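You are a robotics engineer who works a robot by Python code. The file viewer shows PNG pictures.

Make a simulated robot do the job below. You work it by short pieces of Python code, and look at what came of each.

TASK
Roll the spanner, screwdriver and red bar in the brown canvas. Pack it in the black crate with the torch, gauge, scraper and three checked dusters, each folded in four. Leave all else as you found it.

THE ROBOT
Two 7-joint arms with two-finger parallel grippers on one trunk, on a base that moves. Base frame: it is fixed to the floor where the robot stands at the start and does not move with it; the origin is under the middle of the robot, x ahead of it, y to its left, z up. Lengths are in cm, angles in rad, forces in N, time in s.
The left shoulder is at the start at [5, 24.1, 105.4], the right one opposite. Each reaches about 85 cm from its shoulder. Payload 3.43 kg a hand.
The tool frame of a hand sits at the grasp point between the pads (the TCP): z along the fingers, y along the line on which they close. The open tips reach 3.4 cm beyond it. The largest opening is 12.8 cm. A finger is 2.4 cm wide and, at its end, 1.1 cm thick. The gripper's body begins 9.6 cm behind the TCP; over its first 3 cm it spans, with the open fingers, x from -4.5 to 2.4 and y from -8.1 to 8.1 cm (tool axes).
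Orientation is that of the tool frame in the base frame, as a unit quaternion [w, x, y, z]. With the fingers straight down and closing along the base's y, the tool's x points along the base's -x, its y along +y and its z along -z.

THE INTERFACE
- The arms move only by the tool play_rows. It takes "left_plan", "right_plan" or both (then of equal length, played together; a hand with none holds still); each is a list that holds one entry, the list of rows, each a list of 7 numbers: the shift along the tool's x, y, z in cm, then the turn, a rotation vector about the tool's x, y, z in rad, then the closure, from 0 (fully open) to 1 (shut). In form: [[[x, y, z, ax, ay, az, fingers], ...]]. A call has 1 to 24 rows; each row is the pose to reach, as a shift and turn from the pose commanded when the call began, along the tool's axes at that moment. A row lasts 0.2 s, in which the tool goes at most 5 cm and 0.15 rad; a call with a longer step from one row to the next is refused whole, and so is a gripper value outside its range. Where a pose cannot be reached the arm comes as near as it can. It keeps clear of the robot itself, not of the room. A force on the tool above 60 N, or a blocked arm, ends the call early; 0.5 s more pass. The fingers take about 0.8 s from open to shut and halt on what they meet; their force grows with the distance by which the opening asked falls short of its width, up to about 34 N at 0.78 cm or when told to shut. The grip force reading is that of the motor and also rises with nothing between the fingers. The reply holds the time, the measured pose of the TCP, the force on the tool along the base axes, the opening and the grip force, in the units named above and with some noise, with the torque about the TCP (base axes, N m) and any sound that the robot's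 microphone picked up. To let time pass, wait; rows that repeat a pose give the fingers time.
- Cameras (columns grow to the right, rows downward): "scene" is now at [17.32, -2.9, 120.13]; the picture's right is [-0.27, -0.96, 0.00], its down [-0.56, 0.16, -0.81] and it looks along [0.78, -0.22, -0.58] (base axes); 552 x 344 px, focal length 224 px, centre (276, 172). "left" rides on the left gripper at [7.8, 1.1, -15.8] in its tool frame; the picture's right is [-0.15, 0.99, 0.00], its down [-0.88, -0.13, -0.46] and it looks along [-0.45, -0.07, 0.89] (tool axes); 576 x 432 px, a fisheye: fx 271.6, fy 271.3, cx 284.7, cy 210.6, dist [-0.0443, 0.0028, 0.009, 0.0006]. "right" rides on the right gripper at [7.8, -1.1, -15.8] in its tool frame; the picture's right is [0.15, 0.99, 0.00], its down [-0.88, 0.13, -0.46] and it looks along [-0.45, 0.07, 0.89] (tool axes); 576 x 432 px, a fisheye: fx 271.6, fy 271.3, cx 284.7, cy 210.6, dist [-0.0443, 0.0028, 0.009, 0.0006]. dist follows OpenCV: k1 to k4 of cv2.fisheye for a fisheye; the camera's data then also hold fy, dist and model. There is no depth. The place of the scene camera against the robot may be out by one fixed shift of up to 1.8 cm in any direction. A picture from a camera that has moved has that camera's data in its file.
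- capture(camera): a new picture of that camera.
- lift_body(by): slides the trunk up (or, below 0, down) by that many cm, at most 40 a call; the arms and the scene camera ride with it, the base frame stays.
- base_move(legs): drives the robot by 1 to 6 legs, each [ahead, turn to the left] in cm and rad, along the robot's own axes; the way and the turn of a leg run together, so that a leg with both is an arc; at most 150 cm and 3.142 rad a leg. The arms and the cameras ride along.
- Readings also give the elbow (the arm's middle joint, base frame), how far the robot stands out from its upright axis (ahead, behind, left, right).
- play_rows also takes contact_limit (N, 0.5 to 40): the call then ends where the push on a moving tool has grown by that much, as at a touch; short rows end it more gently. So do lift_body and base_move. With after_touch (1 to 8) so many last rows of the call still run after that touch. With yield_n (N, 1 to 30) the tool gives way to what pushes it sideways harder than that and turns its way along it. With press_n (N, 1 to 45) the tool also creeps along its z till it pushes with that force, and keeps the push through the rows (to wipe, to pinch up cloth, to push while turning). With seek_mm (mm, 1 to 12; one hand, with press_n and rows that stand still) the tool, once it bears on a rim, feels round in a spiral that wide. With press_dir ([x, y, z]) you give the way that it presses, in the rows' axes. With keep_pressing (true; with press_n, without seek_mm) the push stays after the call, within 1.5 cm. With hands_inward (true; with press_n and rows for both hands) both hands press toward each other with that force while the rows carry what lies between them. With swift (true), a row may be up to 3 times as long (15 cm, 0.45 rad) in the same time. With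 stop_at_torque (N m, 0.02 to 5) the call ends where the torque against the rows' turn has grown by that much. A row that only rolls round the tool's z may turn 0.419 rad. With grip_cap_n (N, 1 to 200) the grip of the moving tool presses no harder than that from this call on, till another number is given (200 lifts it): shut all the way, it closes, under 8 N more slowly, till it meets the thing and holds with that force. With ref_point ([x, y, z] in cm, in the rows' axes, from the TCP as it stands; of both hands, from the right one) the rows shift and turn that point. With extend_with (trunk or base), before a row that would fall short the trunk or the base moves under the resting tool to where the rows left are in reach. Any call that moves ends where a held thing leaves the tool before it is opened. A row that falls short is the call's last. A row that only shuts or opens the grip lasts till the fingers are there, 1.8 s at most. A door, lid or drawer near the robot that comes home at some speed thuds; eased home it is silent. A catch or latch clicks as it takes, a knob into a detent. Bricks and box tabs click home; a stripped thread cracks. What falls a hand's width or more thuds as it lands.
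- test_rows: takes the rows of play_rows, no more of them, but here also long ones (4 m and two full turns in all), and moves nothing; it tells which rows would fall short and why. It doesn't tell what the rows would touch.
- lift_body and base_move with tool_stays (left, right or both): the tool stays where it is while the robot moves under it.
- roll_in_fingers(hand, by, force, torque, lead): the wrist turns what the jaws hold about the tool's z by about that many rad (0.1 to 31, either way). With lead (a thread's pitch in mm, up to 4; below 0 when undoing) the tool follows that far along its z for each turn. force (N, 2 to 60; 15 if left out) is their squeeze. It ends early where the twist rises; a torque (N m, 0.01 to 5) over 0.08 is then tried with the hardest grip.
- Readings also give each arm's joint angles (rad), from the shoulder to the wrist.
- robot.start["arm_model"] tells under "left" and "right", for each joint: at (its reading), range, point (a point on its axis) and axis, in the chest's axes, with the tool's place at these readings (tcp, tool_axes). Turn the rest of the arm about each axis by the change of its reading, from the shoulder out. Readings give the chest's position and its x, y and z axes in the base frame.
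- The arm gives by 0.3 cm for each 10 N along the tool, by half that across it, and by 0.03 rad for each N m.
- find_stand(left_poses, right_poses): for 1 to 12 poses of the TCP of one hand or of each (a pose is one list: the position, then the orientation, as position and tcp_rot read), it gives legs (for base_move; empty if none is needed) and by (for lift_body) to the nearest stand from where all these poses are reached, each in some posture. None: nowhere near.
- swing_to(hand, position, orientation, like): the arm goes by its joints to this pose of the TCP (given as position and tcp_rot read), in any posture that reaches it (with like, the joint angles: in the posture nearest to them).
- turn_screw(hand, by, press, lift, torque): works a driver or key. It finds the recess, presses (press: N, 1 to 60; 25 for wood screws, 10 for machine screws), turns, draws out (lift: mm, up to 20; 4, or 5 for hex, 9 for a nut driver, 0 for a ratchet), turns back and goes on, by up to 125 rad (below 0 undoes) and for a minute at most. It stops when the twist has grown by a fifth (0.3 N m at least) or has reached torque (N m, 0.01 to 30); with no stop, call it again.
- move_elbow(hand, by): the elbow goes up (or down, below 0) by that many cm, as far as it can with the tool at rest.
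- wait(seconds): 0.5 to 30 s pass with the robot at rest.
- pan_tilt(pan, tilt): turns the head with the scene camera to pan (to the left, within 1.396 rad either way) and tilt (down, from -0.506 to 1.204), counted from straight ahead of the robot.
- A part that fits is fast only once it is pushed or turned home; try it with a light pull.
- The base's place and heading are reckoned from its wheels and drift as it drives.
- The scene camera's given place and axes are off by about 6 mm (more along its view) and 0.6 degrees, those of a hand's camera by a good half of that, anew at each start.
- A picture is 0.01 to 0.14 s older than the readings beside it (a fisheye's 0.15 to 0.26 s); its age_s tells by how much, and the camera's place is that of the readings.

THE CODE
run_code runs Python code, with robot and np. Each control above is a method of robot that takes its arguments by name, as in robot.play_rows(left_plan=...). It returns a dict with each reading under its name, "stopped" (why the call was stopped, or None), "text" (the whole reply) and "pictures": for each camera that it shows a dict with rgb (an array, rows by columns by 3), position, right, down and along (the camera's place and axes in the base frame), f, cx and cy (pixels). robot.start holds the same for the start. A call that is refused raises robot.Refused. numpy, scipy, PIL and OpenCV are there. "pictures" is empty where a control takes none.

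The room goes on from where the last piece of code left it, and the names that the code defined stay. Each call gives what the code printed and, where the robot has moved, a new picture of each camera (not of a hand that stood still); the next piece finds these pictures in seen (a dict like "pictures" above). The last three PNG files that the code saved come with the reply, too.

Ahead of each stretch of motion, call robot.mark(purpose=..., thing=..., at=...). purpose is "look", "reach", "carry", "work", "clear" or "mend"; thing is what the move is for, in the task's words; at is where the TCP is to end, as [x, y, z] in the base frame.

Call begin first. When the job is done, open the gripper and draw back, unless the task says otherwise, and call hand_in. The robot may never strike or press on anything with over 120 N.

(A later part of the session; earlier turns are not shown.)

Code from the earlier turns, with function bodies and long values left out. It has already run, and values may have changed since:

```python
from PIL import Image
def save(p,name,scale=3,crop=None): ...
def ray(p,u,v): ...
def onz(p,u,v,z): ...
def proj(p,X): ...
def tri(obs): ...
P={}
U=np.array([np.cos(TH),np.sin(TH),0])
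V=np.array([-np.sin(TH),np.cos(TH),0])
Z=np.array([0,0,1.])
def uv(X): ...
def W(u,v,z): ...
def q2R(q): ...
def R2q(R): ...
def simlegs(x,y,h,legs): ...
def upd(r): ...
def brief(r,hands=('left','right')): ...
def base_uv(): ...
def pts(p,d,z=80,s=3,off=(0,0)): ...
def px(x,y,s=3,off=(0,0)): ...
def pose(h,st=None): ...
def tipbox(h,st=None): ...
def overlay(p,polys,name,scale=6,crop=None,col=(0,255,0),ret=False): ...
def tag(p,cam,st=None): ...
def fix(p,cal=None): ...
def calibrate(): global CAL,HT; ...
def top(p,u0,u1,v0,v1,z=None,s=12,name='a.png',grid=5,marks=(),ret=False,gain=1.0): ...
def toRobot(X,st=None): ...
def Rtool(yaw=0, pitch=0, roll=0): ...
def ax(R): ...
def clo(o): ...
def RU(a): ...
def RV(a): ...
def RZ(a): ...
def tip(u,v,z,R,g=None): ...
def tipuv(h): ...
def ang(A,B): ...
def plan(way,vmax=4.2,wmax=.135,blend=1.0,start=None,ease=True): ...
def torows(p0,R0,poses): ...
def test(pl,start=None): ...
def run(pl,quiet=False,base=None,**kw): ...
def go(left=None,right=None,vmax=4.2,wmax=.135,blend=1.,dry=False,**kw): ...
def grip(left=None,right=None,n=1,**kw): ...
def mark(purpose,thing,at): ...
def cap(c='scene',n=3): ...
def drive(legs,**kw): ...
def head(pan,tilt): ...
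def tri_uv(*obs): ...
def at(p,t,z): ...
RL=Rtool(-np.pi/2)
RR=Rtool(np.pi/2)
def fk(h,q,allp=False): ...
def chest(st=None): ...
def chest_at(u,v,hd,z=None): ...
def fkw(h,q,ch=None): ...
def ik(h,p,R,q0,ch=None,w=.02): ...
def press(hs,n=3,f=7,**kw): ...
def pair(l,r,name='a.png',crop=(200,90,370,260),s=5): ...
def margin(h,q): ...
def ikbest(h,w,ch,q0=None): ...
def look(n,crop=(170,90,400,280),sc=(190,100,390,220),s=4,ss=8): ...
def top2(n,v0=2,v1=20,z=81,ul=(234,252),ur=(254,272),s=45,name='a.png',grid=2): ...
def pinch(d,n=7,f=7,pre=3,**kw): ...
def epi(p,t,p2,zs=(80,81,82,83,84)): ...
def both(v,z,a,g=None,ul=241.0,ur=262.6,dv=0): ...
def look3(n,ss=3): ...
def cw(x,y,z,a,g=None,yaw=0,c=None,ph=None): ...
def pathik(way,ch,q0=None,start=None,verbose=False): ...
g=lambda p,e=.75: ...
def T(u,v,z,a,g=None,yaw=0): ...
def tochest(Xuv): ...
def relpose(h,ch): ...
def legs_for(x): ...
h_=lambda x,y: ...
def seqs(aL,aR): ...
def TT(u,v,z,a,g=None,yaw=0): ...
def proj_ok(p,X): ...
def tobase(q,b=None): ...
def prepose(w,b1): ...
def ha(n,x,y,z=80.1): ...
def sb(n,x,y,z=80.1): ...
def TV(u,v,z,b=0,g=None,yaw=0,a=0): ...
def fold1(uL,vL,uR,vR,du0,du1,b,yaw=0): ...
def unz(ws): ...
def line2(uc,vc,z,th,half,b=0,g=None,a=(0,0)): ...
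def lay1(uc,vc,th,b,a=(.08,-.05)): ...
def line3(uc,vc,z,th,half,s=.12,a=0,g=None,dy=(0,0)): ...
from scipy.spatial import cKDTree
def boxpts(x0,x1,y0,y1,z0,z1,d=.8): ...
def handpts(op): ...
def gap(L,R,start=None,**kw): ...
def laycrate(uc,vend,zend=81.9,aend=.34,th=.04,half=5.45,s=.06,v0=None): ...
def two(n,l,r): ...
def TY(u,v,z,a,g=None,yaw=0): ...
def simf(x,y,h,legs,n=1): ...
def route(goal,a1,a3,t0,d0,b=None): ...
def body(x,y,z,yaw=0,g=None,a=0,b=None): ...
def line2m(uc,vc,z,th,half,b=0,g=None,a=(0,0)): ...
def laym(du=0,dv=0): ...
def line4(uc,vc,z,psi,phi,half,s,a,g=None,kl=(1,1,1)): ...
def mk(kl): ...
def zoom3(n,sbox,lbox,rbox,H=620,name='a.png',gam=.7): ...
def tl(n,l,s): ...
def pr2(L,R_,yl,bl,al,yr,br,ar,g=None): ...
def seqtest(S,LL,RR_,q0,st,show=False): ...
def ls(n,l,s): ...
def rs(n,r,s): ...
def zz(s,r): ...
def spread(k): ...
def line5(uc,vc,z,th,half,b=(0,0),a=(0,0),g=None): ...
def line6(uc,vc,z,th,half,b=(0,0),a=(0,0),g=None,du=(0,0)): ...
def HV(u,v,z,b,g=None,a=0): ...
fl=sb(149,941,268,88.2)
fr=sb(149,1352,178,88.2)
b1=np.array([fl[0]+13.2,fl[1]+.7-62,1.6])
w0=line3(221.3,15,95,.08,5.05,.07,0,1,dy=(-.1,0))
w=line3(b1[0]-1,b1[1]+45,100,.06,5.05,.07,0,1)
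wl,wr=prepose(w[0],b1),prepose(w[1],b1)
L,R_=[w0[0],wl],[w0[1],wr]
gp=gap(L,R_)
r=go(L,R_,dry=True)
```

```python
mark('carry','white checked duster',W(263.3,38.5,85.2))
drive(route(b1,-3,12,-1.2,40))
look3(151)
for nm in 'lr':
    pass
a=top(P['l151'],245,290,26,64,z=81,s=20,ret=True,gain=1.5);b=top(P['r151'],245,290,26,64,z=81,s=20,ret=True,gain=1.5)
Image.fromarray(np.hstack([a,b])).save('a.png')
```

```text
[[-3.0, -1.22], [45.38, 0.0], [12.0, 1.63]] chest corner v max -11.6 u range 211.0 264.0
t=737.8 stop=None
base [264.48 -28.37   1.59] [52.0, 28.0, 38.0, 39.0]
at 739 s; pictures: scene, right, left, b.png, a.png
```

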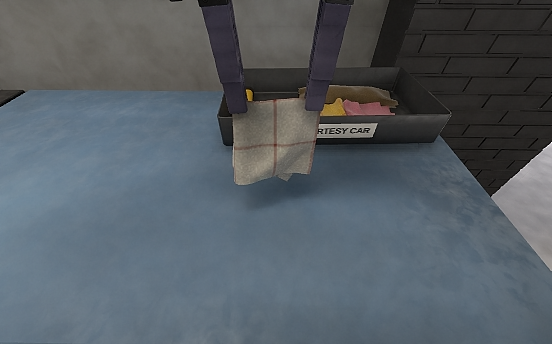

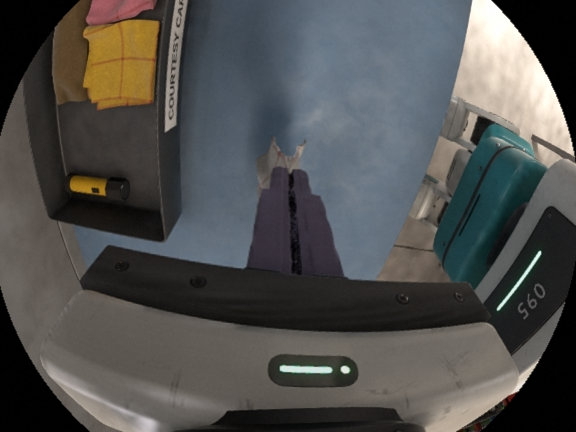

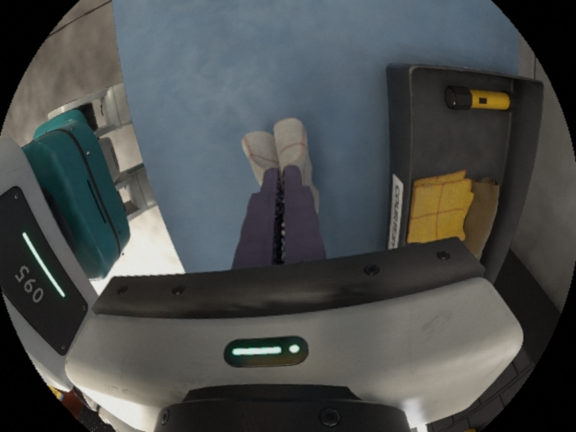

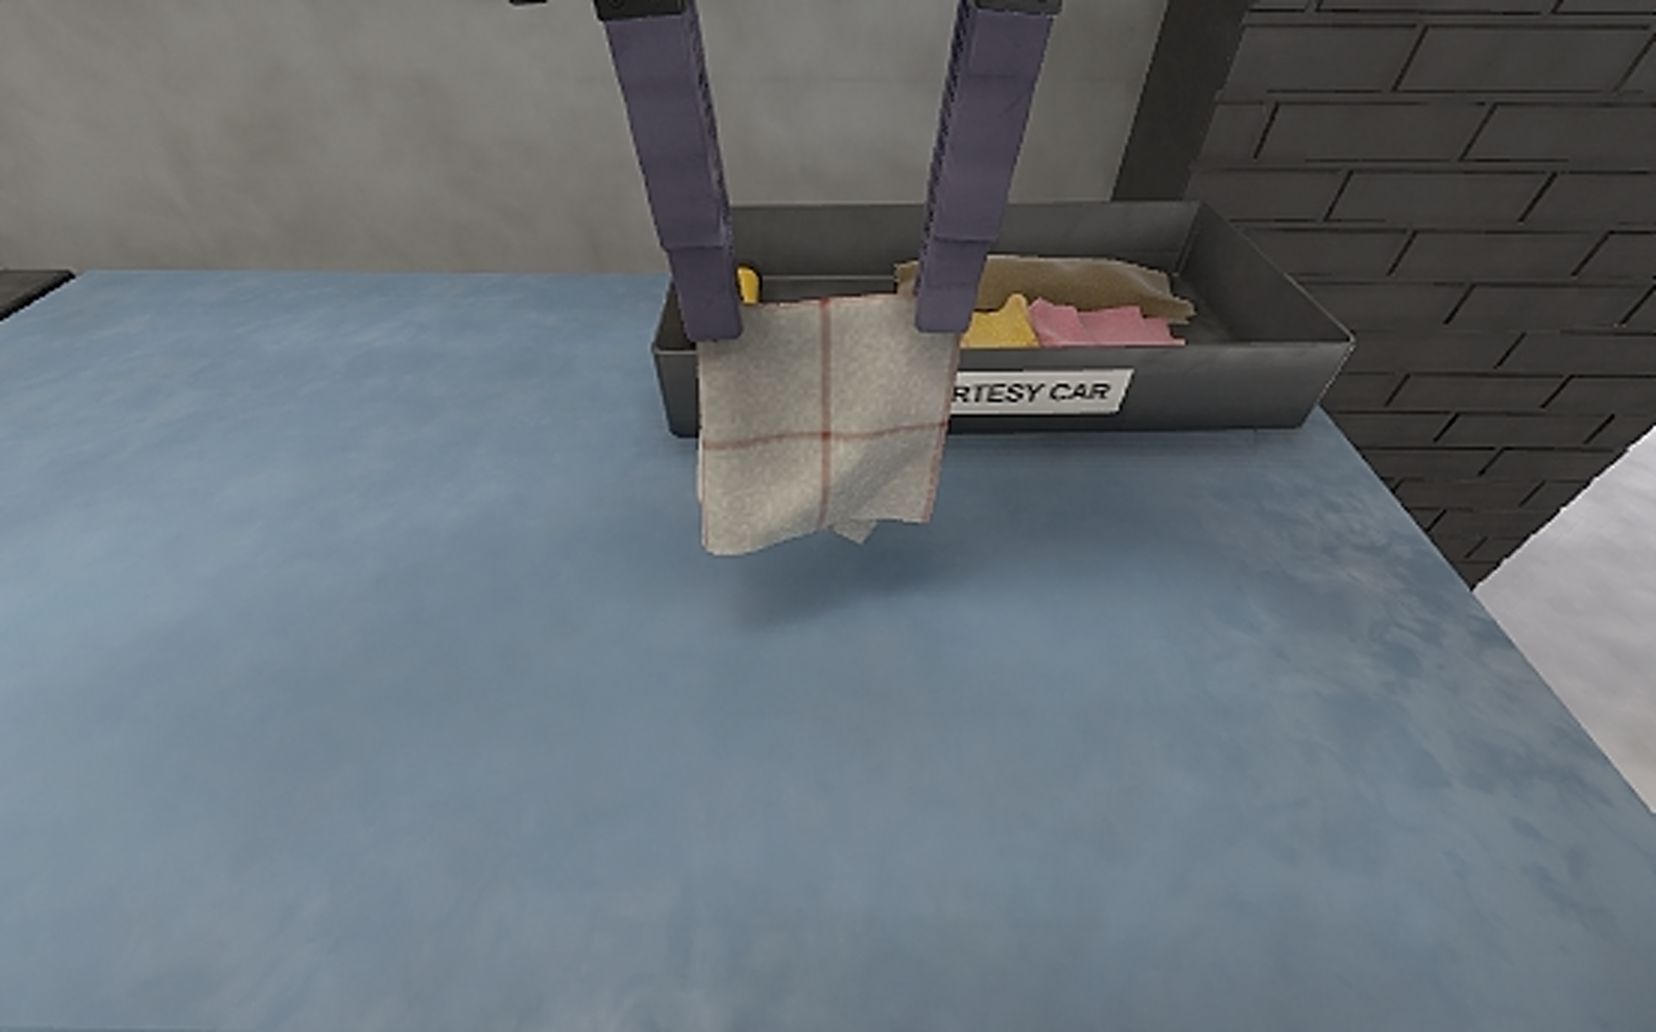

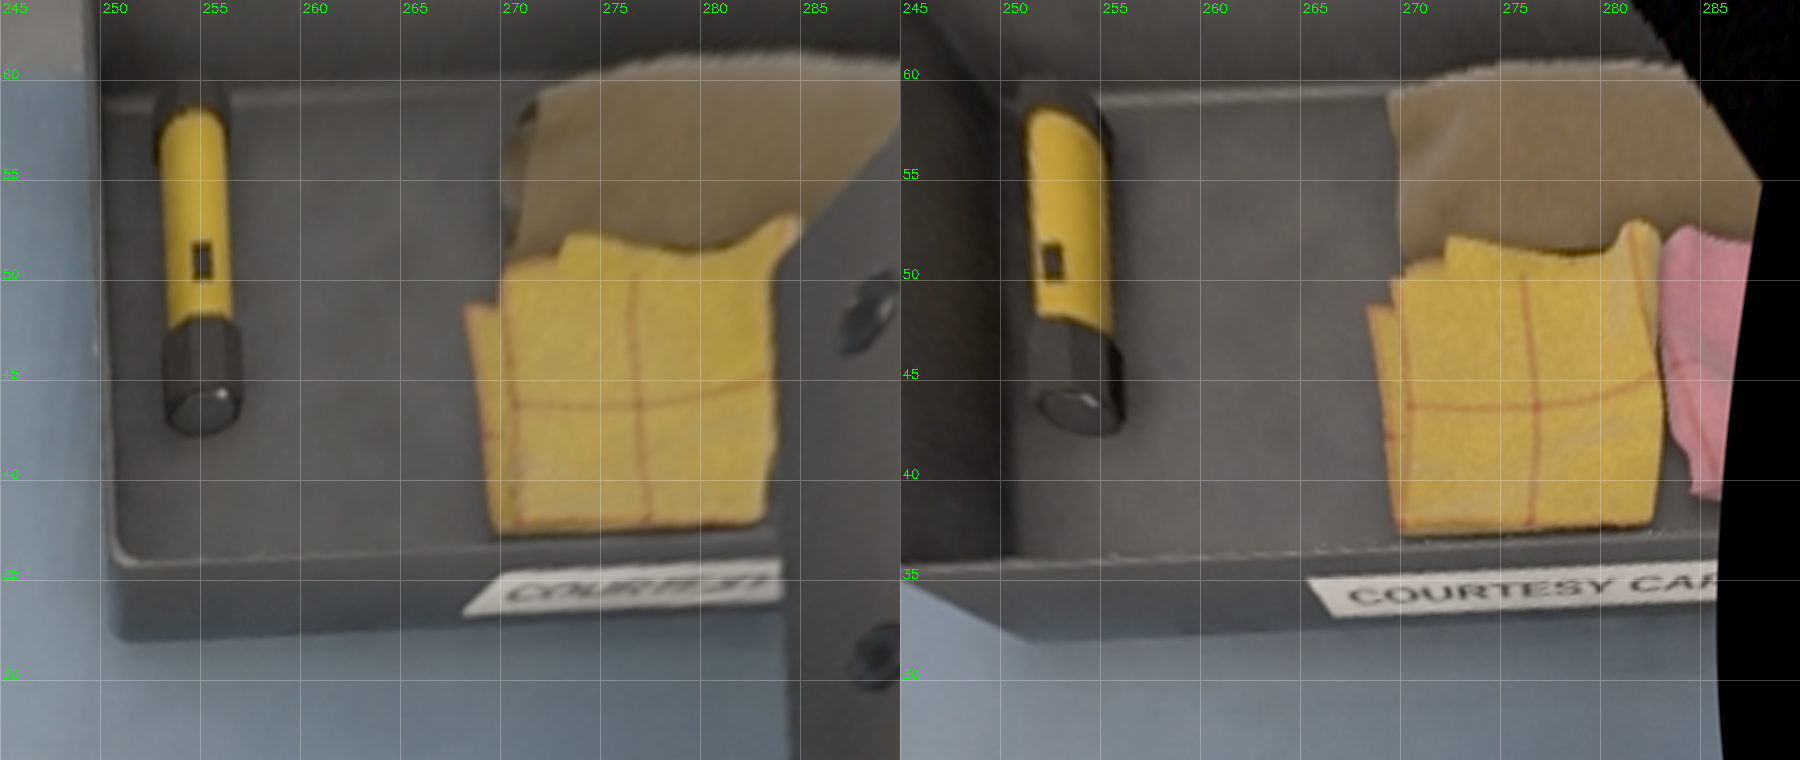

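```python
print(sb(151,654,348,88.2),sb(151,1354,338,88.2))
def line7(uc,vc,z,psi,phi,half,s,a,g=None,k=1):
    d=np.array([np.cos(psi)*np.cos(phi),np.sin(psi)*np.cos(phi),np.sin(phi)])*half
    R0=RZ(psi)@RV(-phi)@RU(a);R1=RZ(.06+(psi-.06)*k)@RV(-phi)@RU(.26+(a-.26)*(.5+.5*k))
    return tip(uc-d[0],vc-d[1],z-d[2],R0@RV(-s)@RL,g),tip(uc+d[0],vc+d[1],z+d[2],R1@RV(s)@RR,g)
k=.5;hf=5.03
upW=[line7(265,27,104,-.15,-.3,hf,.07,.25,k=k),line7(266.5,40,104,-.32,-.45,hf,.07,.65,k=k),line7(267.8,52.5,98.5,-.35,-.42,hf,.07,.98,k=k)]
dnW=[line7(267.8,52.3,95.2,-.35,-.4,hf,.07,.95,k=k),line7(265.8,46.2,89.6,-.32,-.36,hf,.07,.64,k=k),line7(263.9,41.2,84.7,-.18,-.22,hf,.07,.38,k=k),line7(263,38.5,81.8,.06,0,hf,.07,.24,k=k)]
L,R_=unz(upW+dnW);gp=gap(L,R_);print(gp);r=go(L,R_,dry=True)
print(pathik({'left':L,'right':R_},chest_at(*base_uv())))
if 'every row' in r['text'] and gp.min()>1.2:
    mark('carry','white checked duster',R_[-1][0])
    L,R_=unz(upW);go(L,R_,vmax=2.6,wmax=.1)
    look3(152)
```

```text
[250.58  32.92  88.2 ] [304.38  35.85  88.2 ]
[3.  2.9 2.9 3.1 3.3 3.5 3.8 4.1 4.3 4.5 4.7 4.7 4.5 4.2 3.9 3.6 3.3 3.1 2.9 2.9 2.9]
21 rows; every row is in reach
{'left': (np.float64(0.0), 2, array([0.62, 0.28, 0.38, 0.59, 1.41, 0.38, 0.46]), array([ 1.83,  0.04, -2.1 ,  0.79, -1.12,  1.18,  2.28])), 'right': (np.float64(0.0), 18, array([0.72, 0.43, 0.51, 0.7 , 1.32, 0.47, 0.22]), array([ 1.77,  0.03, -1.97,  0.73, -1.23,  1.22,  2.18]))}
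t=742.5 stop=None
  left joints allow a turn about the tool's z of: [4.712, -1.222]
  right joints allow a turn about the tool's z of: [0.175, -5.76]
 left tip=[263.49  54.07 100.59] err=[ 0.02 -0.01  0.05]/0.003 F=[ 1.16 -3.2   1.4 ] open=0.32 grip=34.4 q=[ 1.9  -0.12 -2.1   0.56 -1.5   0.69  1.81]
 right tip=[272.03  50.96  96.48] err=[-0.08  0.04  0.03]/0.005 F=[-1.82  0.62 -0.3 ] open=0.24 grip=34.1 q=[ 1.93  0.29 -2.03  1.02 -1.55  0.63  2.76]
at 743 s; pictures: scene, right, left, b.png, a.png
```

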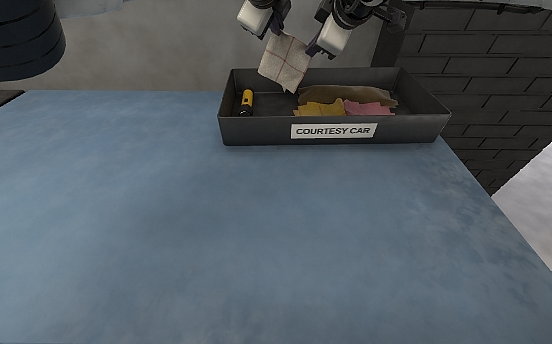

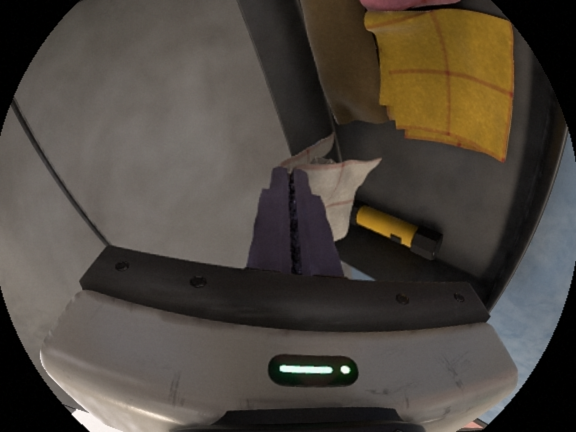

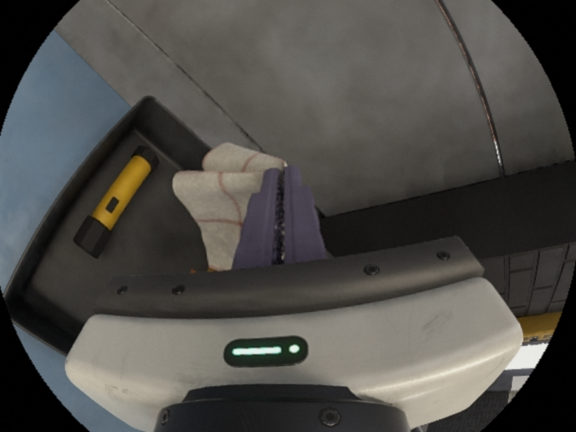

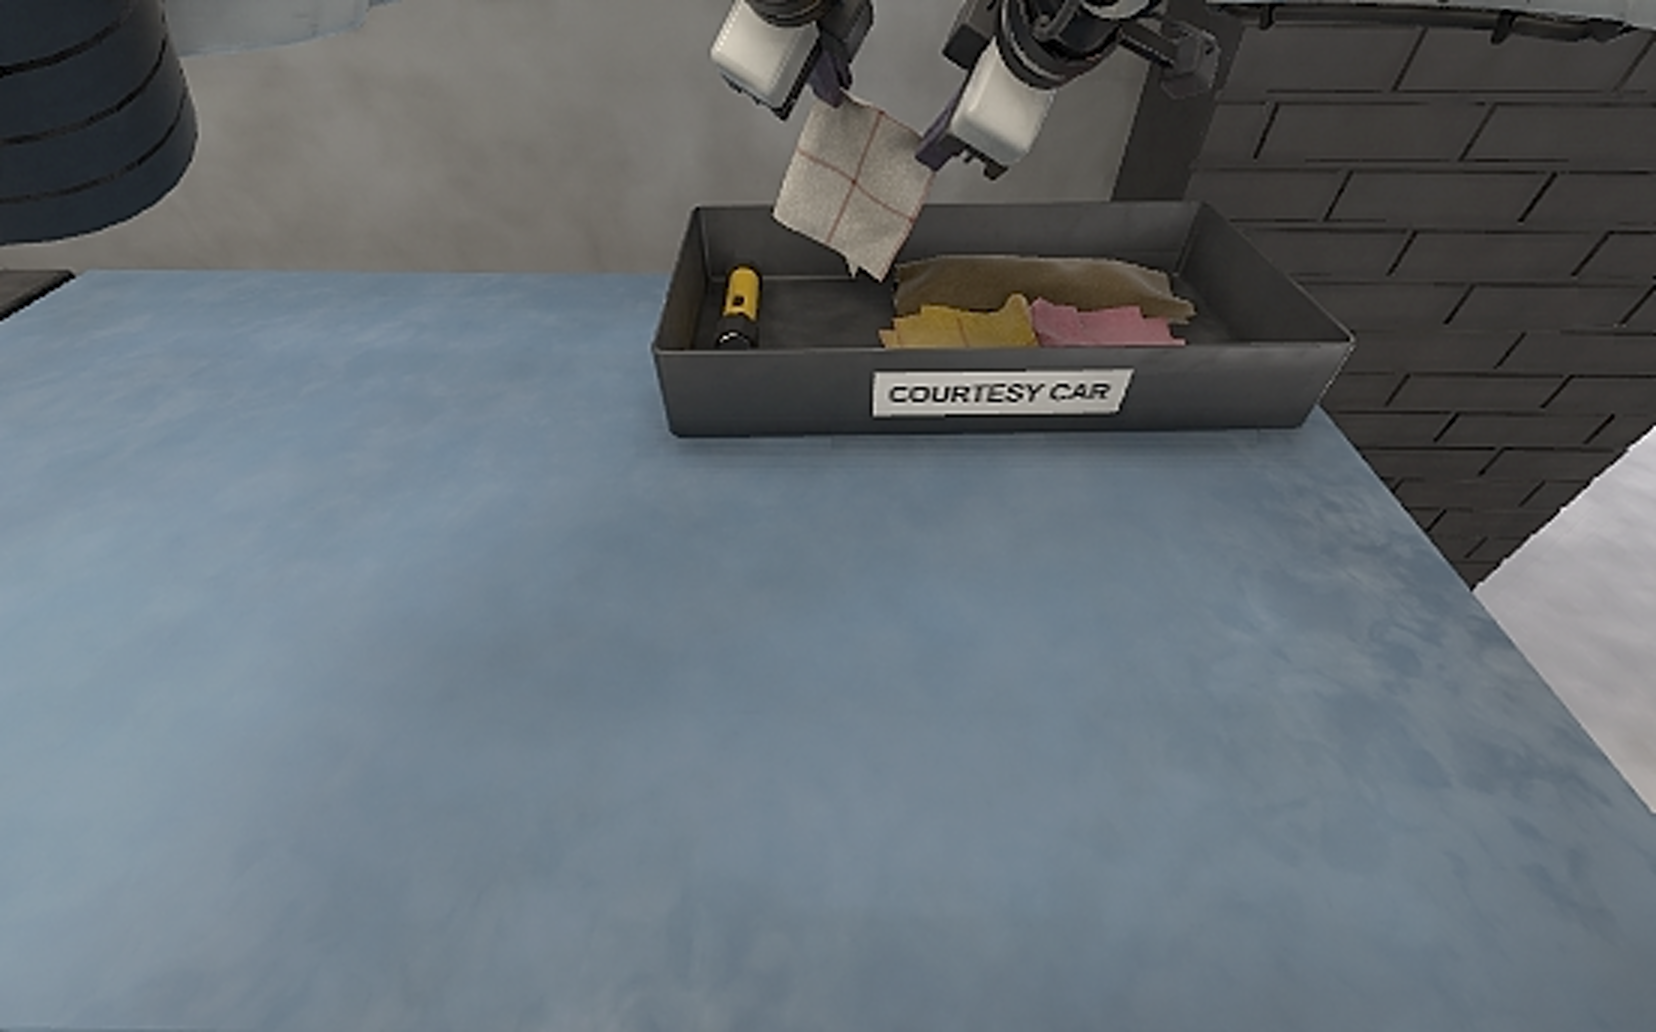

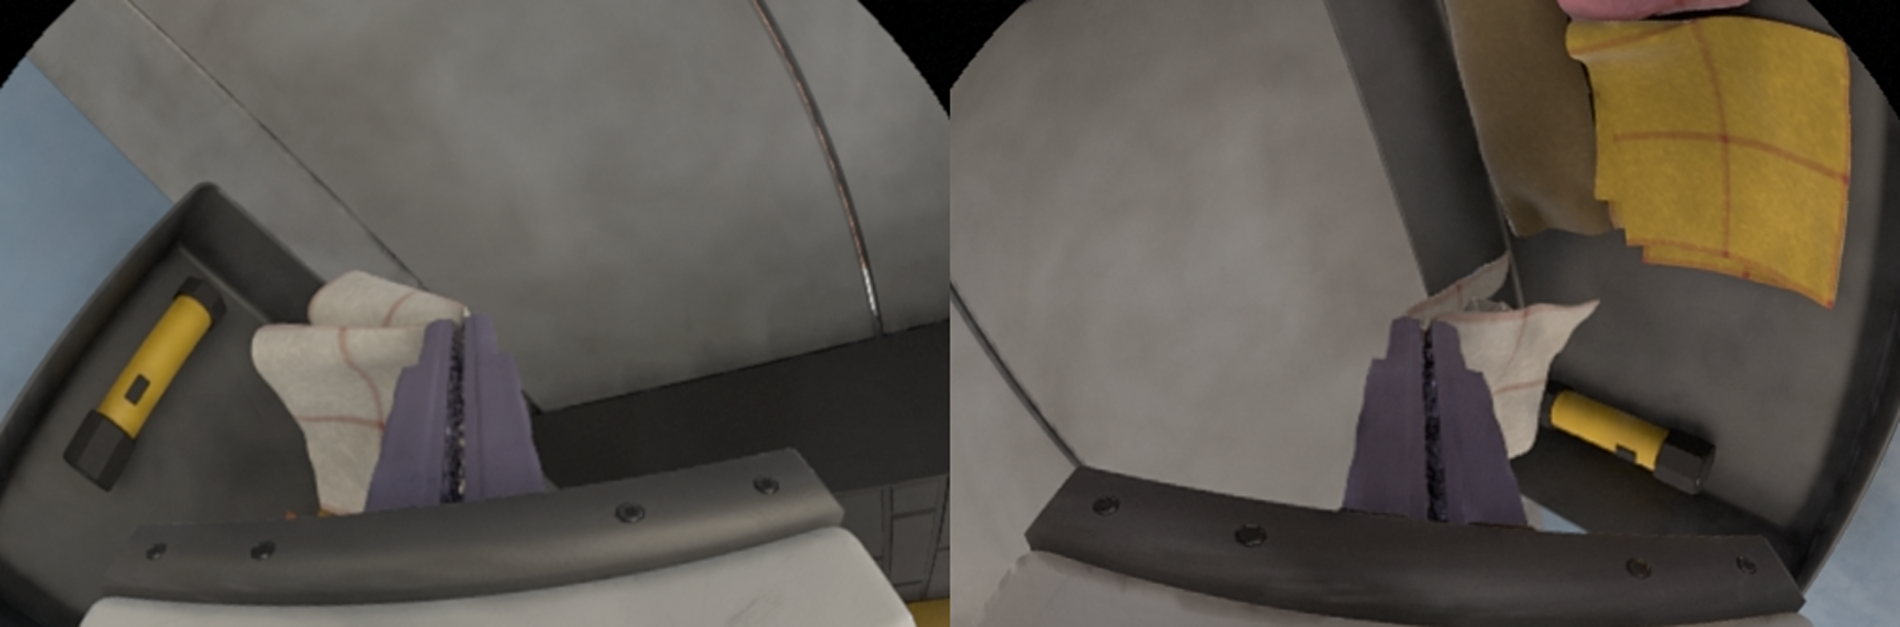

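```python
print(rs(152,(1598,300),(880,282)))
dnW=[line7(268,53.2,95.8,-.35,-.42,hf,.07,.98,k=k),line7(265.9,47,90.2,-.33,-.38,hf,.07,.66,k=k),line7(263.9,41.8,84.9,-.18,-.22,hf,.07,.38,k=k),line7(263,39,81.8,.06,0,hf,.07,.24,k=k)]
L,R_=unz(dnW);r=go(L,R_,dry=True)
if 'every row' in r['text']:
    go(L,R_,vmax=1.5,wmax=.08,blend=.6)
    look3(153)
    a=top(P['l153'],250,276,35,59,z=81.3,s=36,grid=2,ret=True,gain=1.1);b=top(P['r153'],250,276,35,59,z=81.3,s=36,grid=2,ret=True,gain=1.1)
    Image.fromarray(np.hstack([a,b])).save('b.png')
```

```text
(array([268.21,  49.55,  85.54]), array([0.12, 0.12]))
11 rows; every row is in reach
t=747.6 stop=None
  left joints allow a turn about the tool's z of: [5.236, -0.698]
  right joints allow a turn about the tool's z of: [0.873, -5.061]
 left tip=[257.97  38.77  81.81] err=[-0.01  0.06  0.01]/0.004 F=[-0.01  0.32 -0.8 ] open=0.32 grip=34.1 q=[ 1.79  0.02 -2.06  0.73 -1.16  1.2   2.25]
 right tip=[268.    39.34  81.8 ] err=[-0.02  0.03 -0.  ]/0.006 F=[-1.47  0.53  1.1 ] open=0.24 grip=34.5 q=[ 1.74  0.   -1.94  0.66 -1.24  1.24  2.14]
at 748 s; pictures: scene, right, left, a.png, b.png
```

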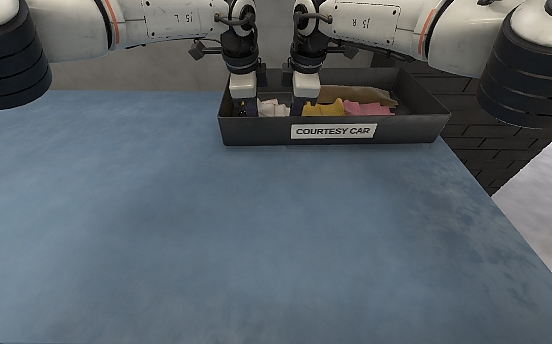

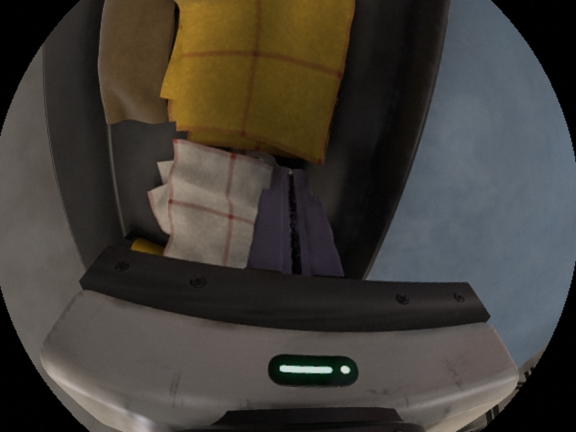

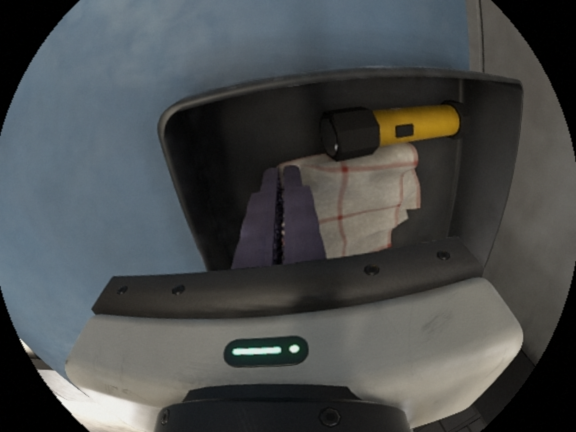

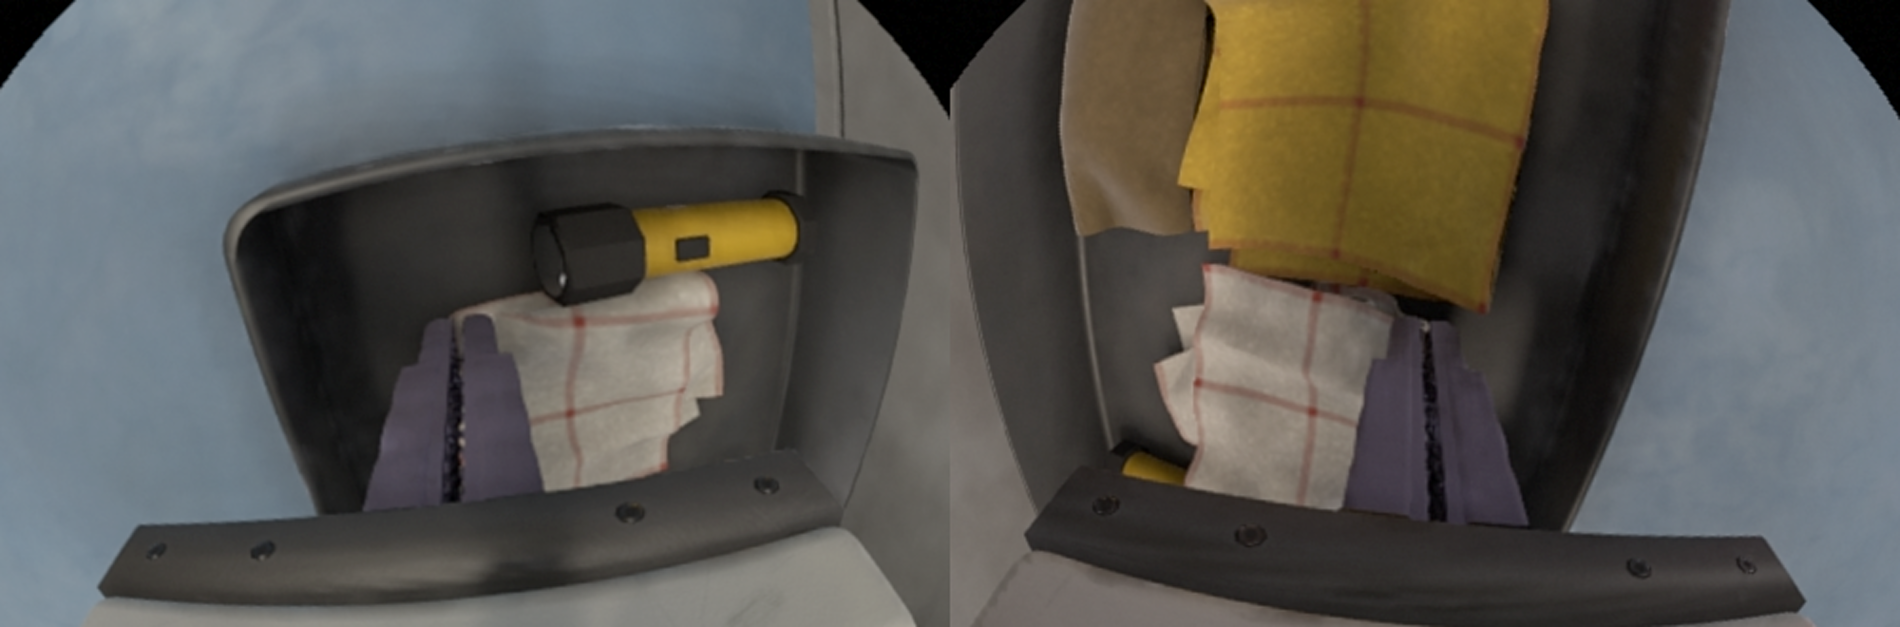

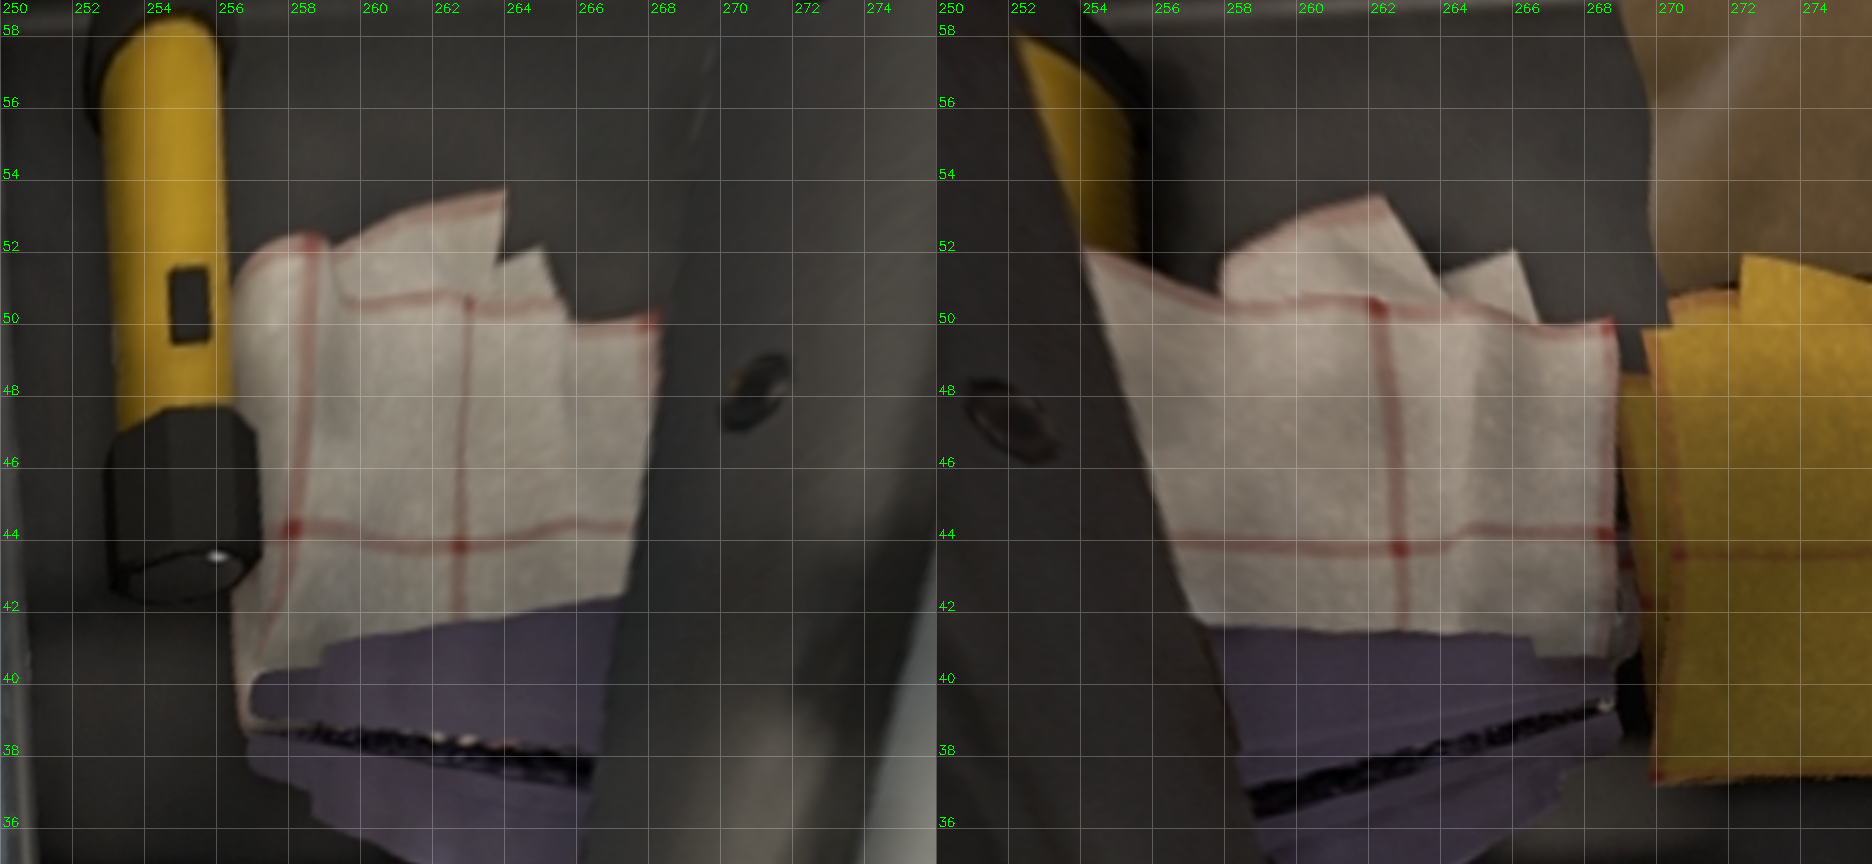

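```python
print('D',two(153,(721,395),(1156,366)),'C',two(153,(699,415),(1172,308)),'A',two(153,(665,470),(1205,265)))
yw=.45;aa=.8;hh=np.array([-np.sin(yw),np.cos(yw)])
def FT(u,v,z,g=1): 
    c=np.array([u,v])+1.2*np.cos(aa)*hh
    return T(c[0],c[1],z+1.2*np.sin(aa),aa,g,yaw=yw)
g_=clo(2.2)
Rw=[tip(268.6,39.2,85,RZ(.06)@RU(.24)@RV(.07)@RR,g_),tip(272,41,91,RZ(.35)@RU(.3)@RV(.1)@RR,g_),tip(271,47,90,RZ(.45)@RU(.6)@RZ(.8)@RR,1),FT(264.6,51,86),FT(263.8,51.7,83)]
Rd=[FT(263.8,51.7,80.8),FT(267.4,51.2,80.8)]
pL=(*pose('left'),1)
print(gap([pL]*7,Rw+Rd));go(None,Rw+Rd,dry=True)
print(pathik({'right':Rw+Rd},chest_at(*base_uv())))
def clear_rim(ws,h='right'):
    "least distance of the hand to the crate's rim and walls"
    fl=np.array([250.58,32.92]);fr=np.array([304.38,35.85]);bl=fl+[-1.5,27.2];br=fr+[-1.5,27.2]
    pts=np.vstack([np.c_[np.linspace(p,q,120),np.full(120,z)] for p,q in((fl,fr),(fl,bl),(bl,br),(fr,br)) for z in(82,84,86,88.2)])
    t=cKDTree(np.array([W(*x) for x in pts]));pl=plan({h:ws});
    return np.round([t.query(handpts(12.8*(1-g))@R.T+p)[0].min() for p,R,g in pl[h]],1)
print(clear_rim(Rw+Rd))
```

```text
D (array([263.17,  52.43,  82.47]), array([0.09, 0.09])) C (array([265.63,  52.72,  80.57]), array([0.08, 0.08])) A (array([268.6 ,  50.29,  81.04]), array([0.12, 0.12]))
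[3.6 5.4 7.5 8.6 8.6 8.6 8.4 7.9 7.5 7.3 6.8 5.7 4.7 3.8 3.  2.4 2.1 2.4 3.9 4.7]
20 rows; every row is in reach
{'right': (np.float64(0.0), 16, array([1.13, 0.39, 0.63, 0.47, 1.39, 0.67, 0.88]), array([ 1.57,  0.1 , -1.83,  0.64, -1.47,  0.62,  0.16]))}
[1.6 2.8 4.2 5.3 6.2 7.  7.6 8.1 8.7 9.4 9.2 9.  8.6 8.2 8.  7.5 6.7 5.1 4.1 3.8]
at 748 s; pictures: scene
```

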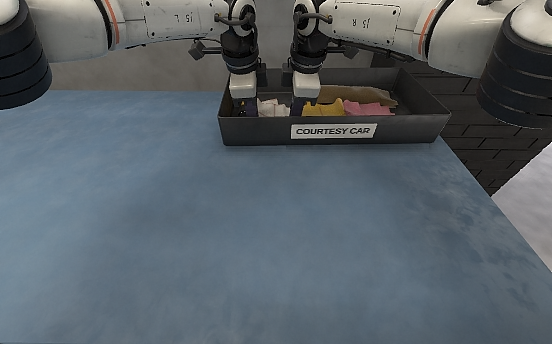

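```python
Rw[-1]=FT(263.9,51.7,84)
Rw[-2]=FT(265.5,50.5,87)
mark('mend','white checked duster',Rd[0][0])
grip(right=g_)
go(None,Rw,vmax=2.6,wmax=.135)
look3(154)
a=top(P['l154'],250,276,35,59,z=81.3,s=36,grid=2,ret=True,gain=1.1);b=top(P['r154'],250,276,35,59,z=81.3,s=36,grid=2,ret=True,gain=1.1)
Image.fromarray(np.hstack([a,b])).save('b.png')
```

```text
t=748.4 stop=None
  left_mean force: [0.27, 0.07, -0.34]
  right_mean force: [-1.27, 1.16, 1.1]
  right joints allow a turn about the tool's z of: [0.873, -5.061]
 right tip=[268.01  39.36  81.8 ] err=[0.02 0.02 0.  ]/0.002 F=[-1.69  0.56  1.  ] open=2.24 grip=0.1 q=[ 1.74  0.   -1.94  0.66 -1.24  1.24  2.14]
t=752.9 stop=None
  right joints allow a turn about the tool's z of: [2.967, -2.967]
 right tip=[263.52  52.44  84.82] err=[-0.01 -0.01 -0.04]/0.004 F=[-2.11 -0.34  0.1 ] open=0.00 grip=17.4 q=[ 1.58 -0.07 -1.75  0.41 -1.43  0.71  0.05]
at 753 s; pictures: scene, right, a.png, b.png
```

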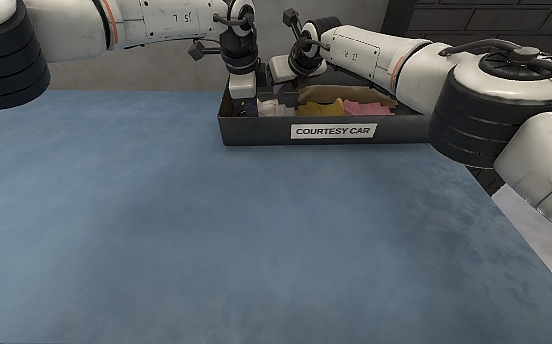

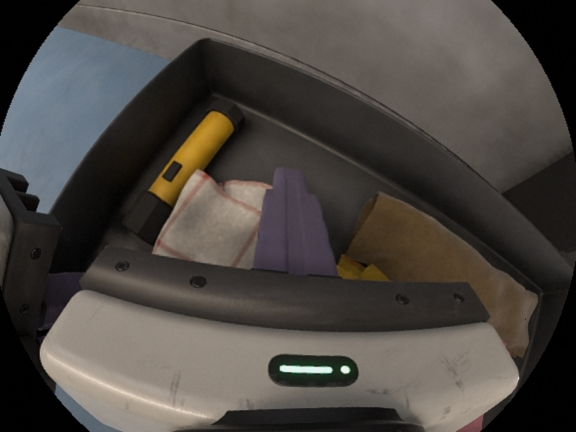

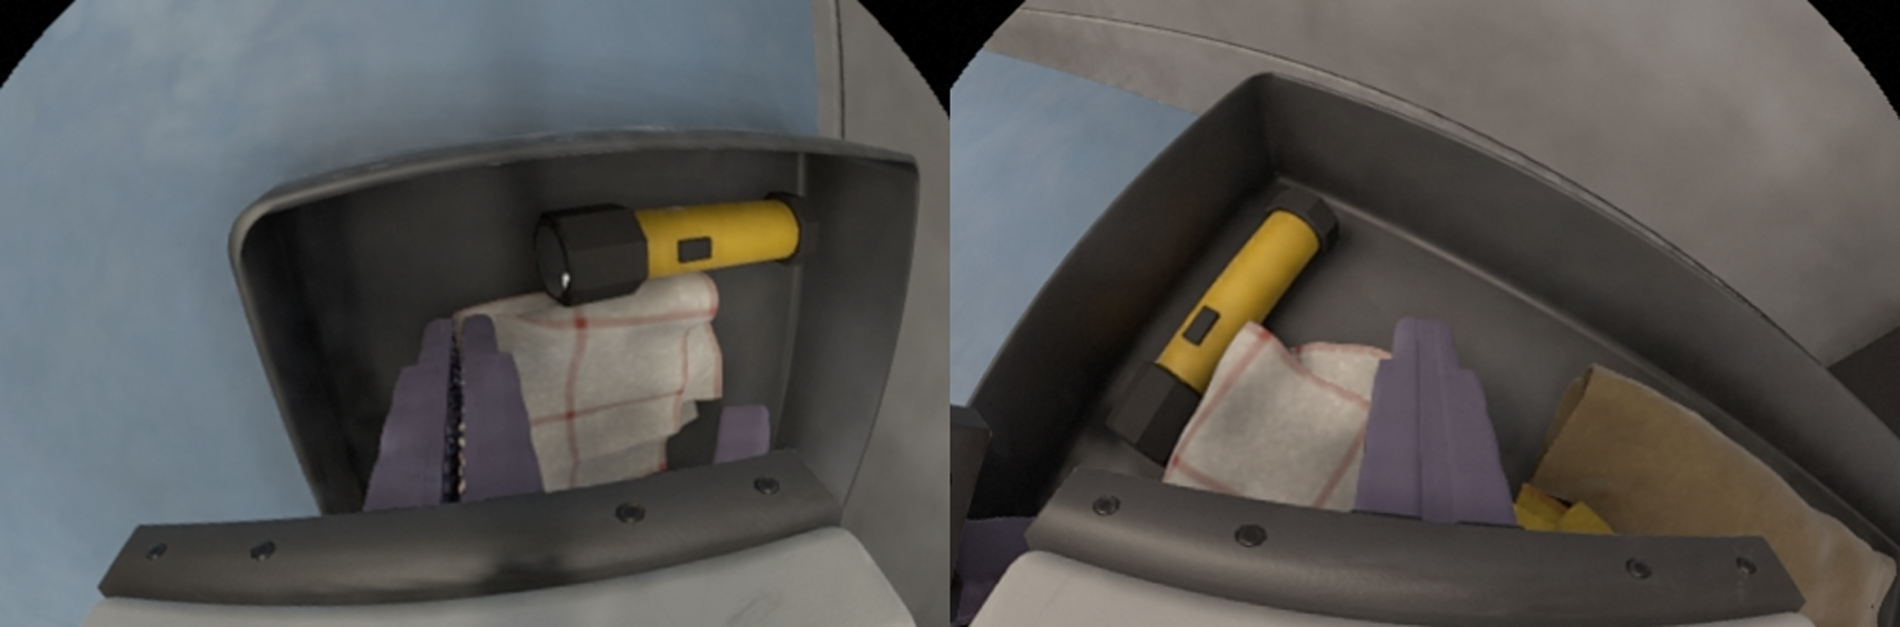

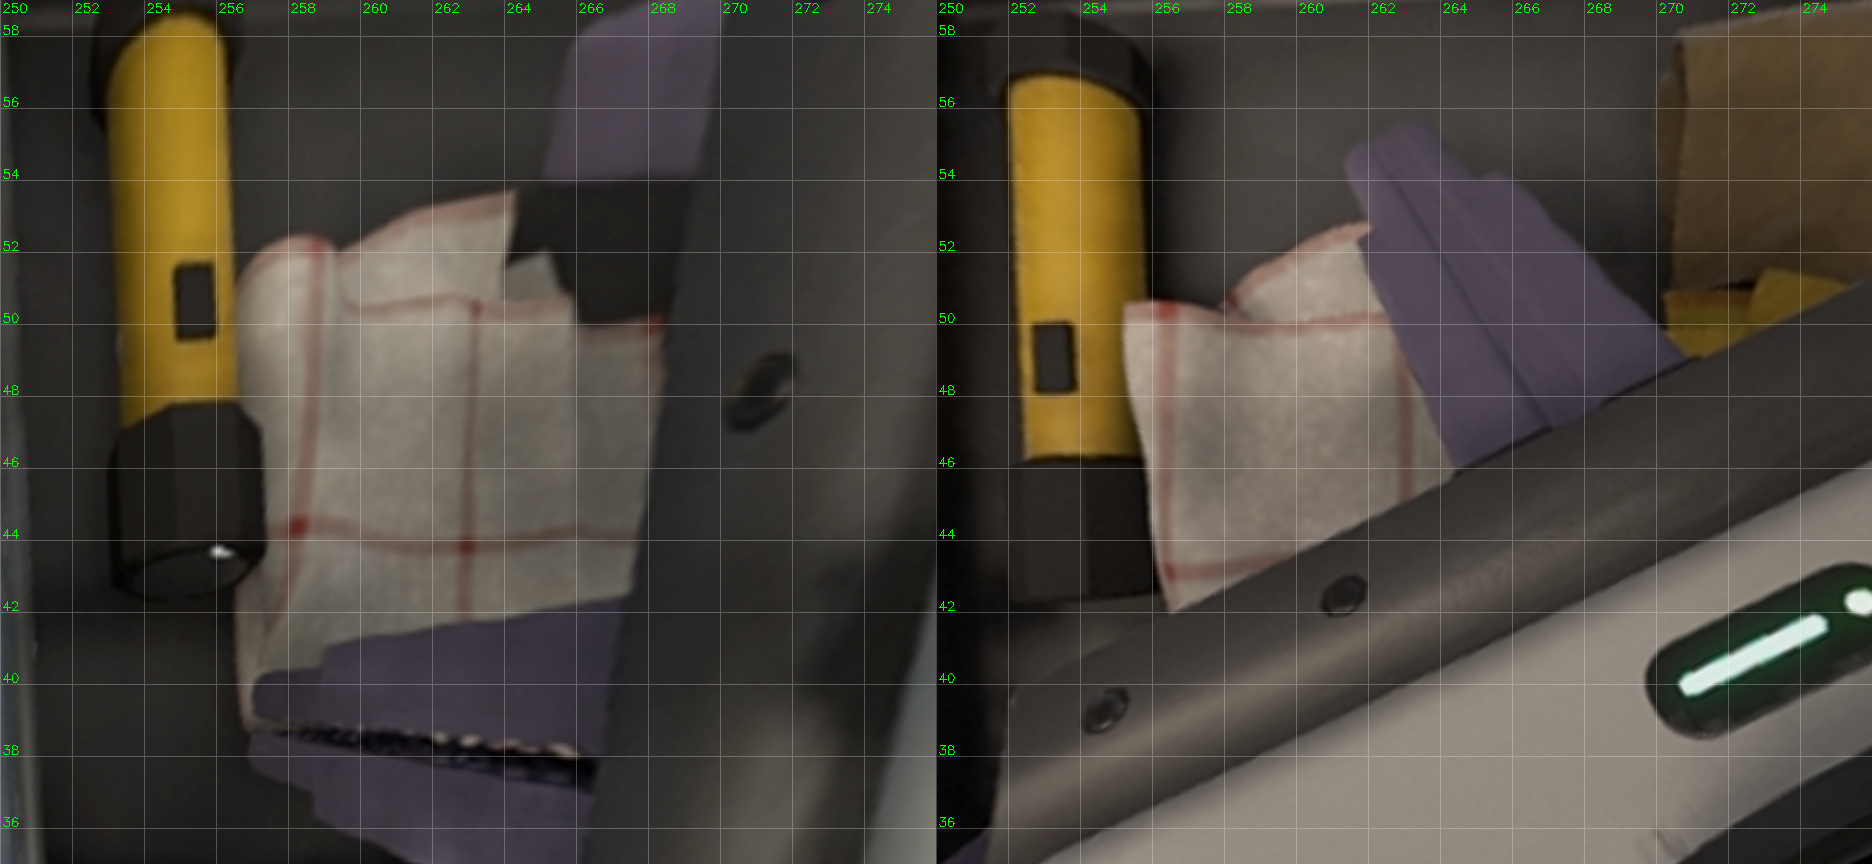

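```python
w=FT(263.2,51.7,81.0)
mark('mend','white checked duster',FT(267.3,51.2,80.8)[0])
go(None,[w],vmax=1)
p,R=pose('right');dv=4.1*U-.5*V
pl={'right':[(p,R,1)]*3+[(p+dv*i/8,R,1) for i in range(1,9)]}
run(pl,press_n=5,press_dir=[float(x) for x in R.T@np.array([0,0,-1.])])
look3(155)
a=top(P['l155'],250,276,35,59,z=81.3,s=36,grid=2,ret=True,gain=1.1);b=top(P['r155'],250,276,35,59,z=81.3,s=36,grid=2,ret=True,gain=1.1)
Image.fromarray(np.hstack([a,b])).save('b.png')
```

```text
t=754.2 stop=None
  right joints allow a turn about the tool's z of: [2.967, -2.967]
 right tip=[262.77  52.45  81.92] err=[-0.07 -0.    0.07]/0.005 F=[-0.59 -0.43  0.9 ] open=0.00 grip=17.9 q=[ 1.52 -0.13 -1.74  0.29 -1.42  0.68 -0.02]
t=756.7 stop=None
  right joints allow a turn about the tool's z of: [2.793, -3.142]
 right tip=[266.77  51.9   81.56] err=[-0.09 -0.06 -0.38]/0.005 F=[-3.9  -0.98  6.8 ] open=0.00 grip=17.7 q=[ 1.56  0.08 -1.8   0.61 -1.49  0.63  0.14]
at 757 s; pictures: scene, right, a.png, b.png
```

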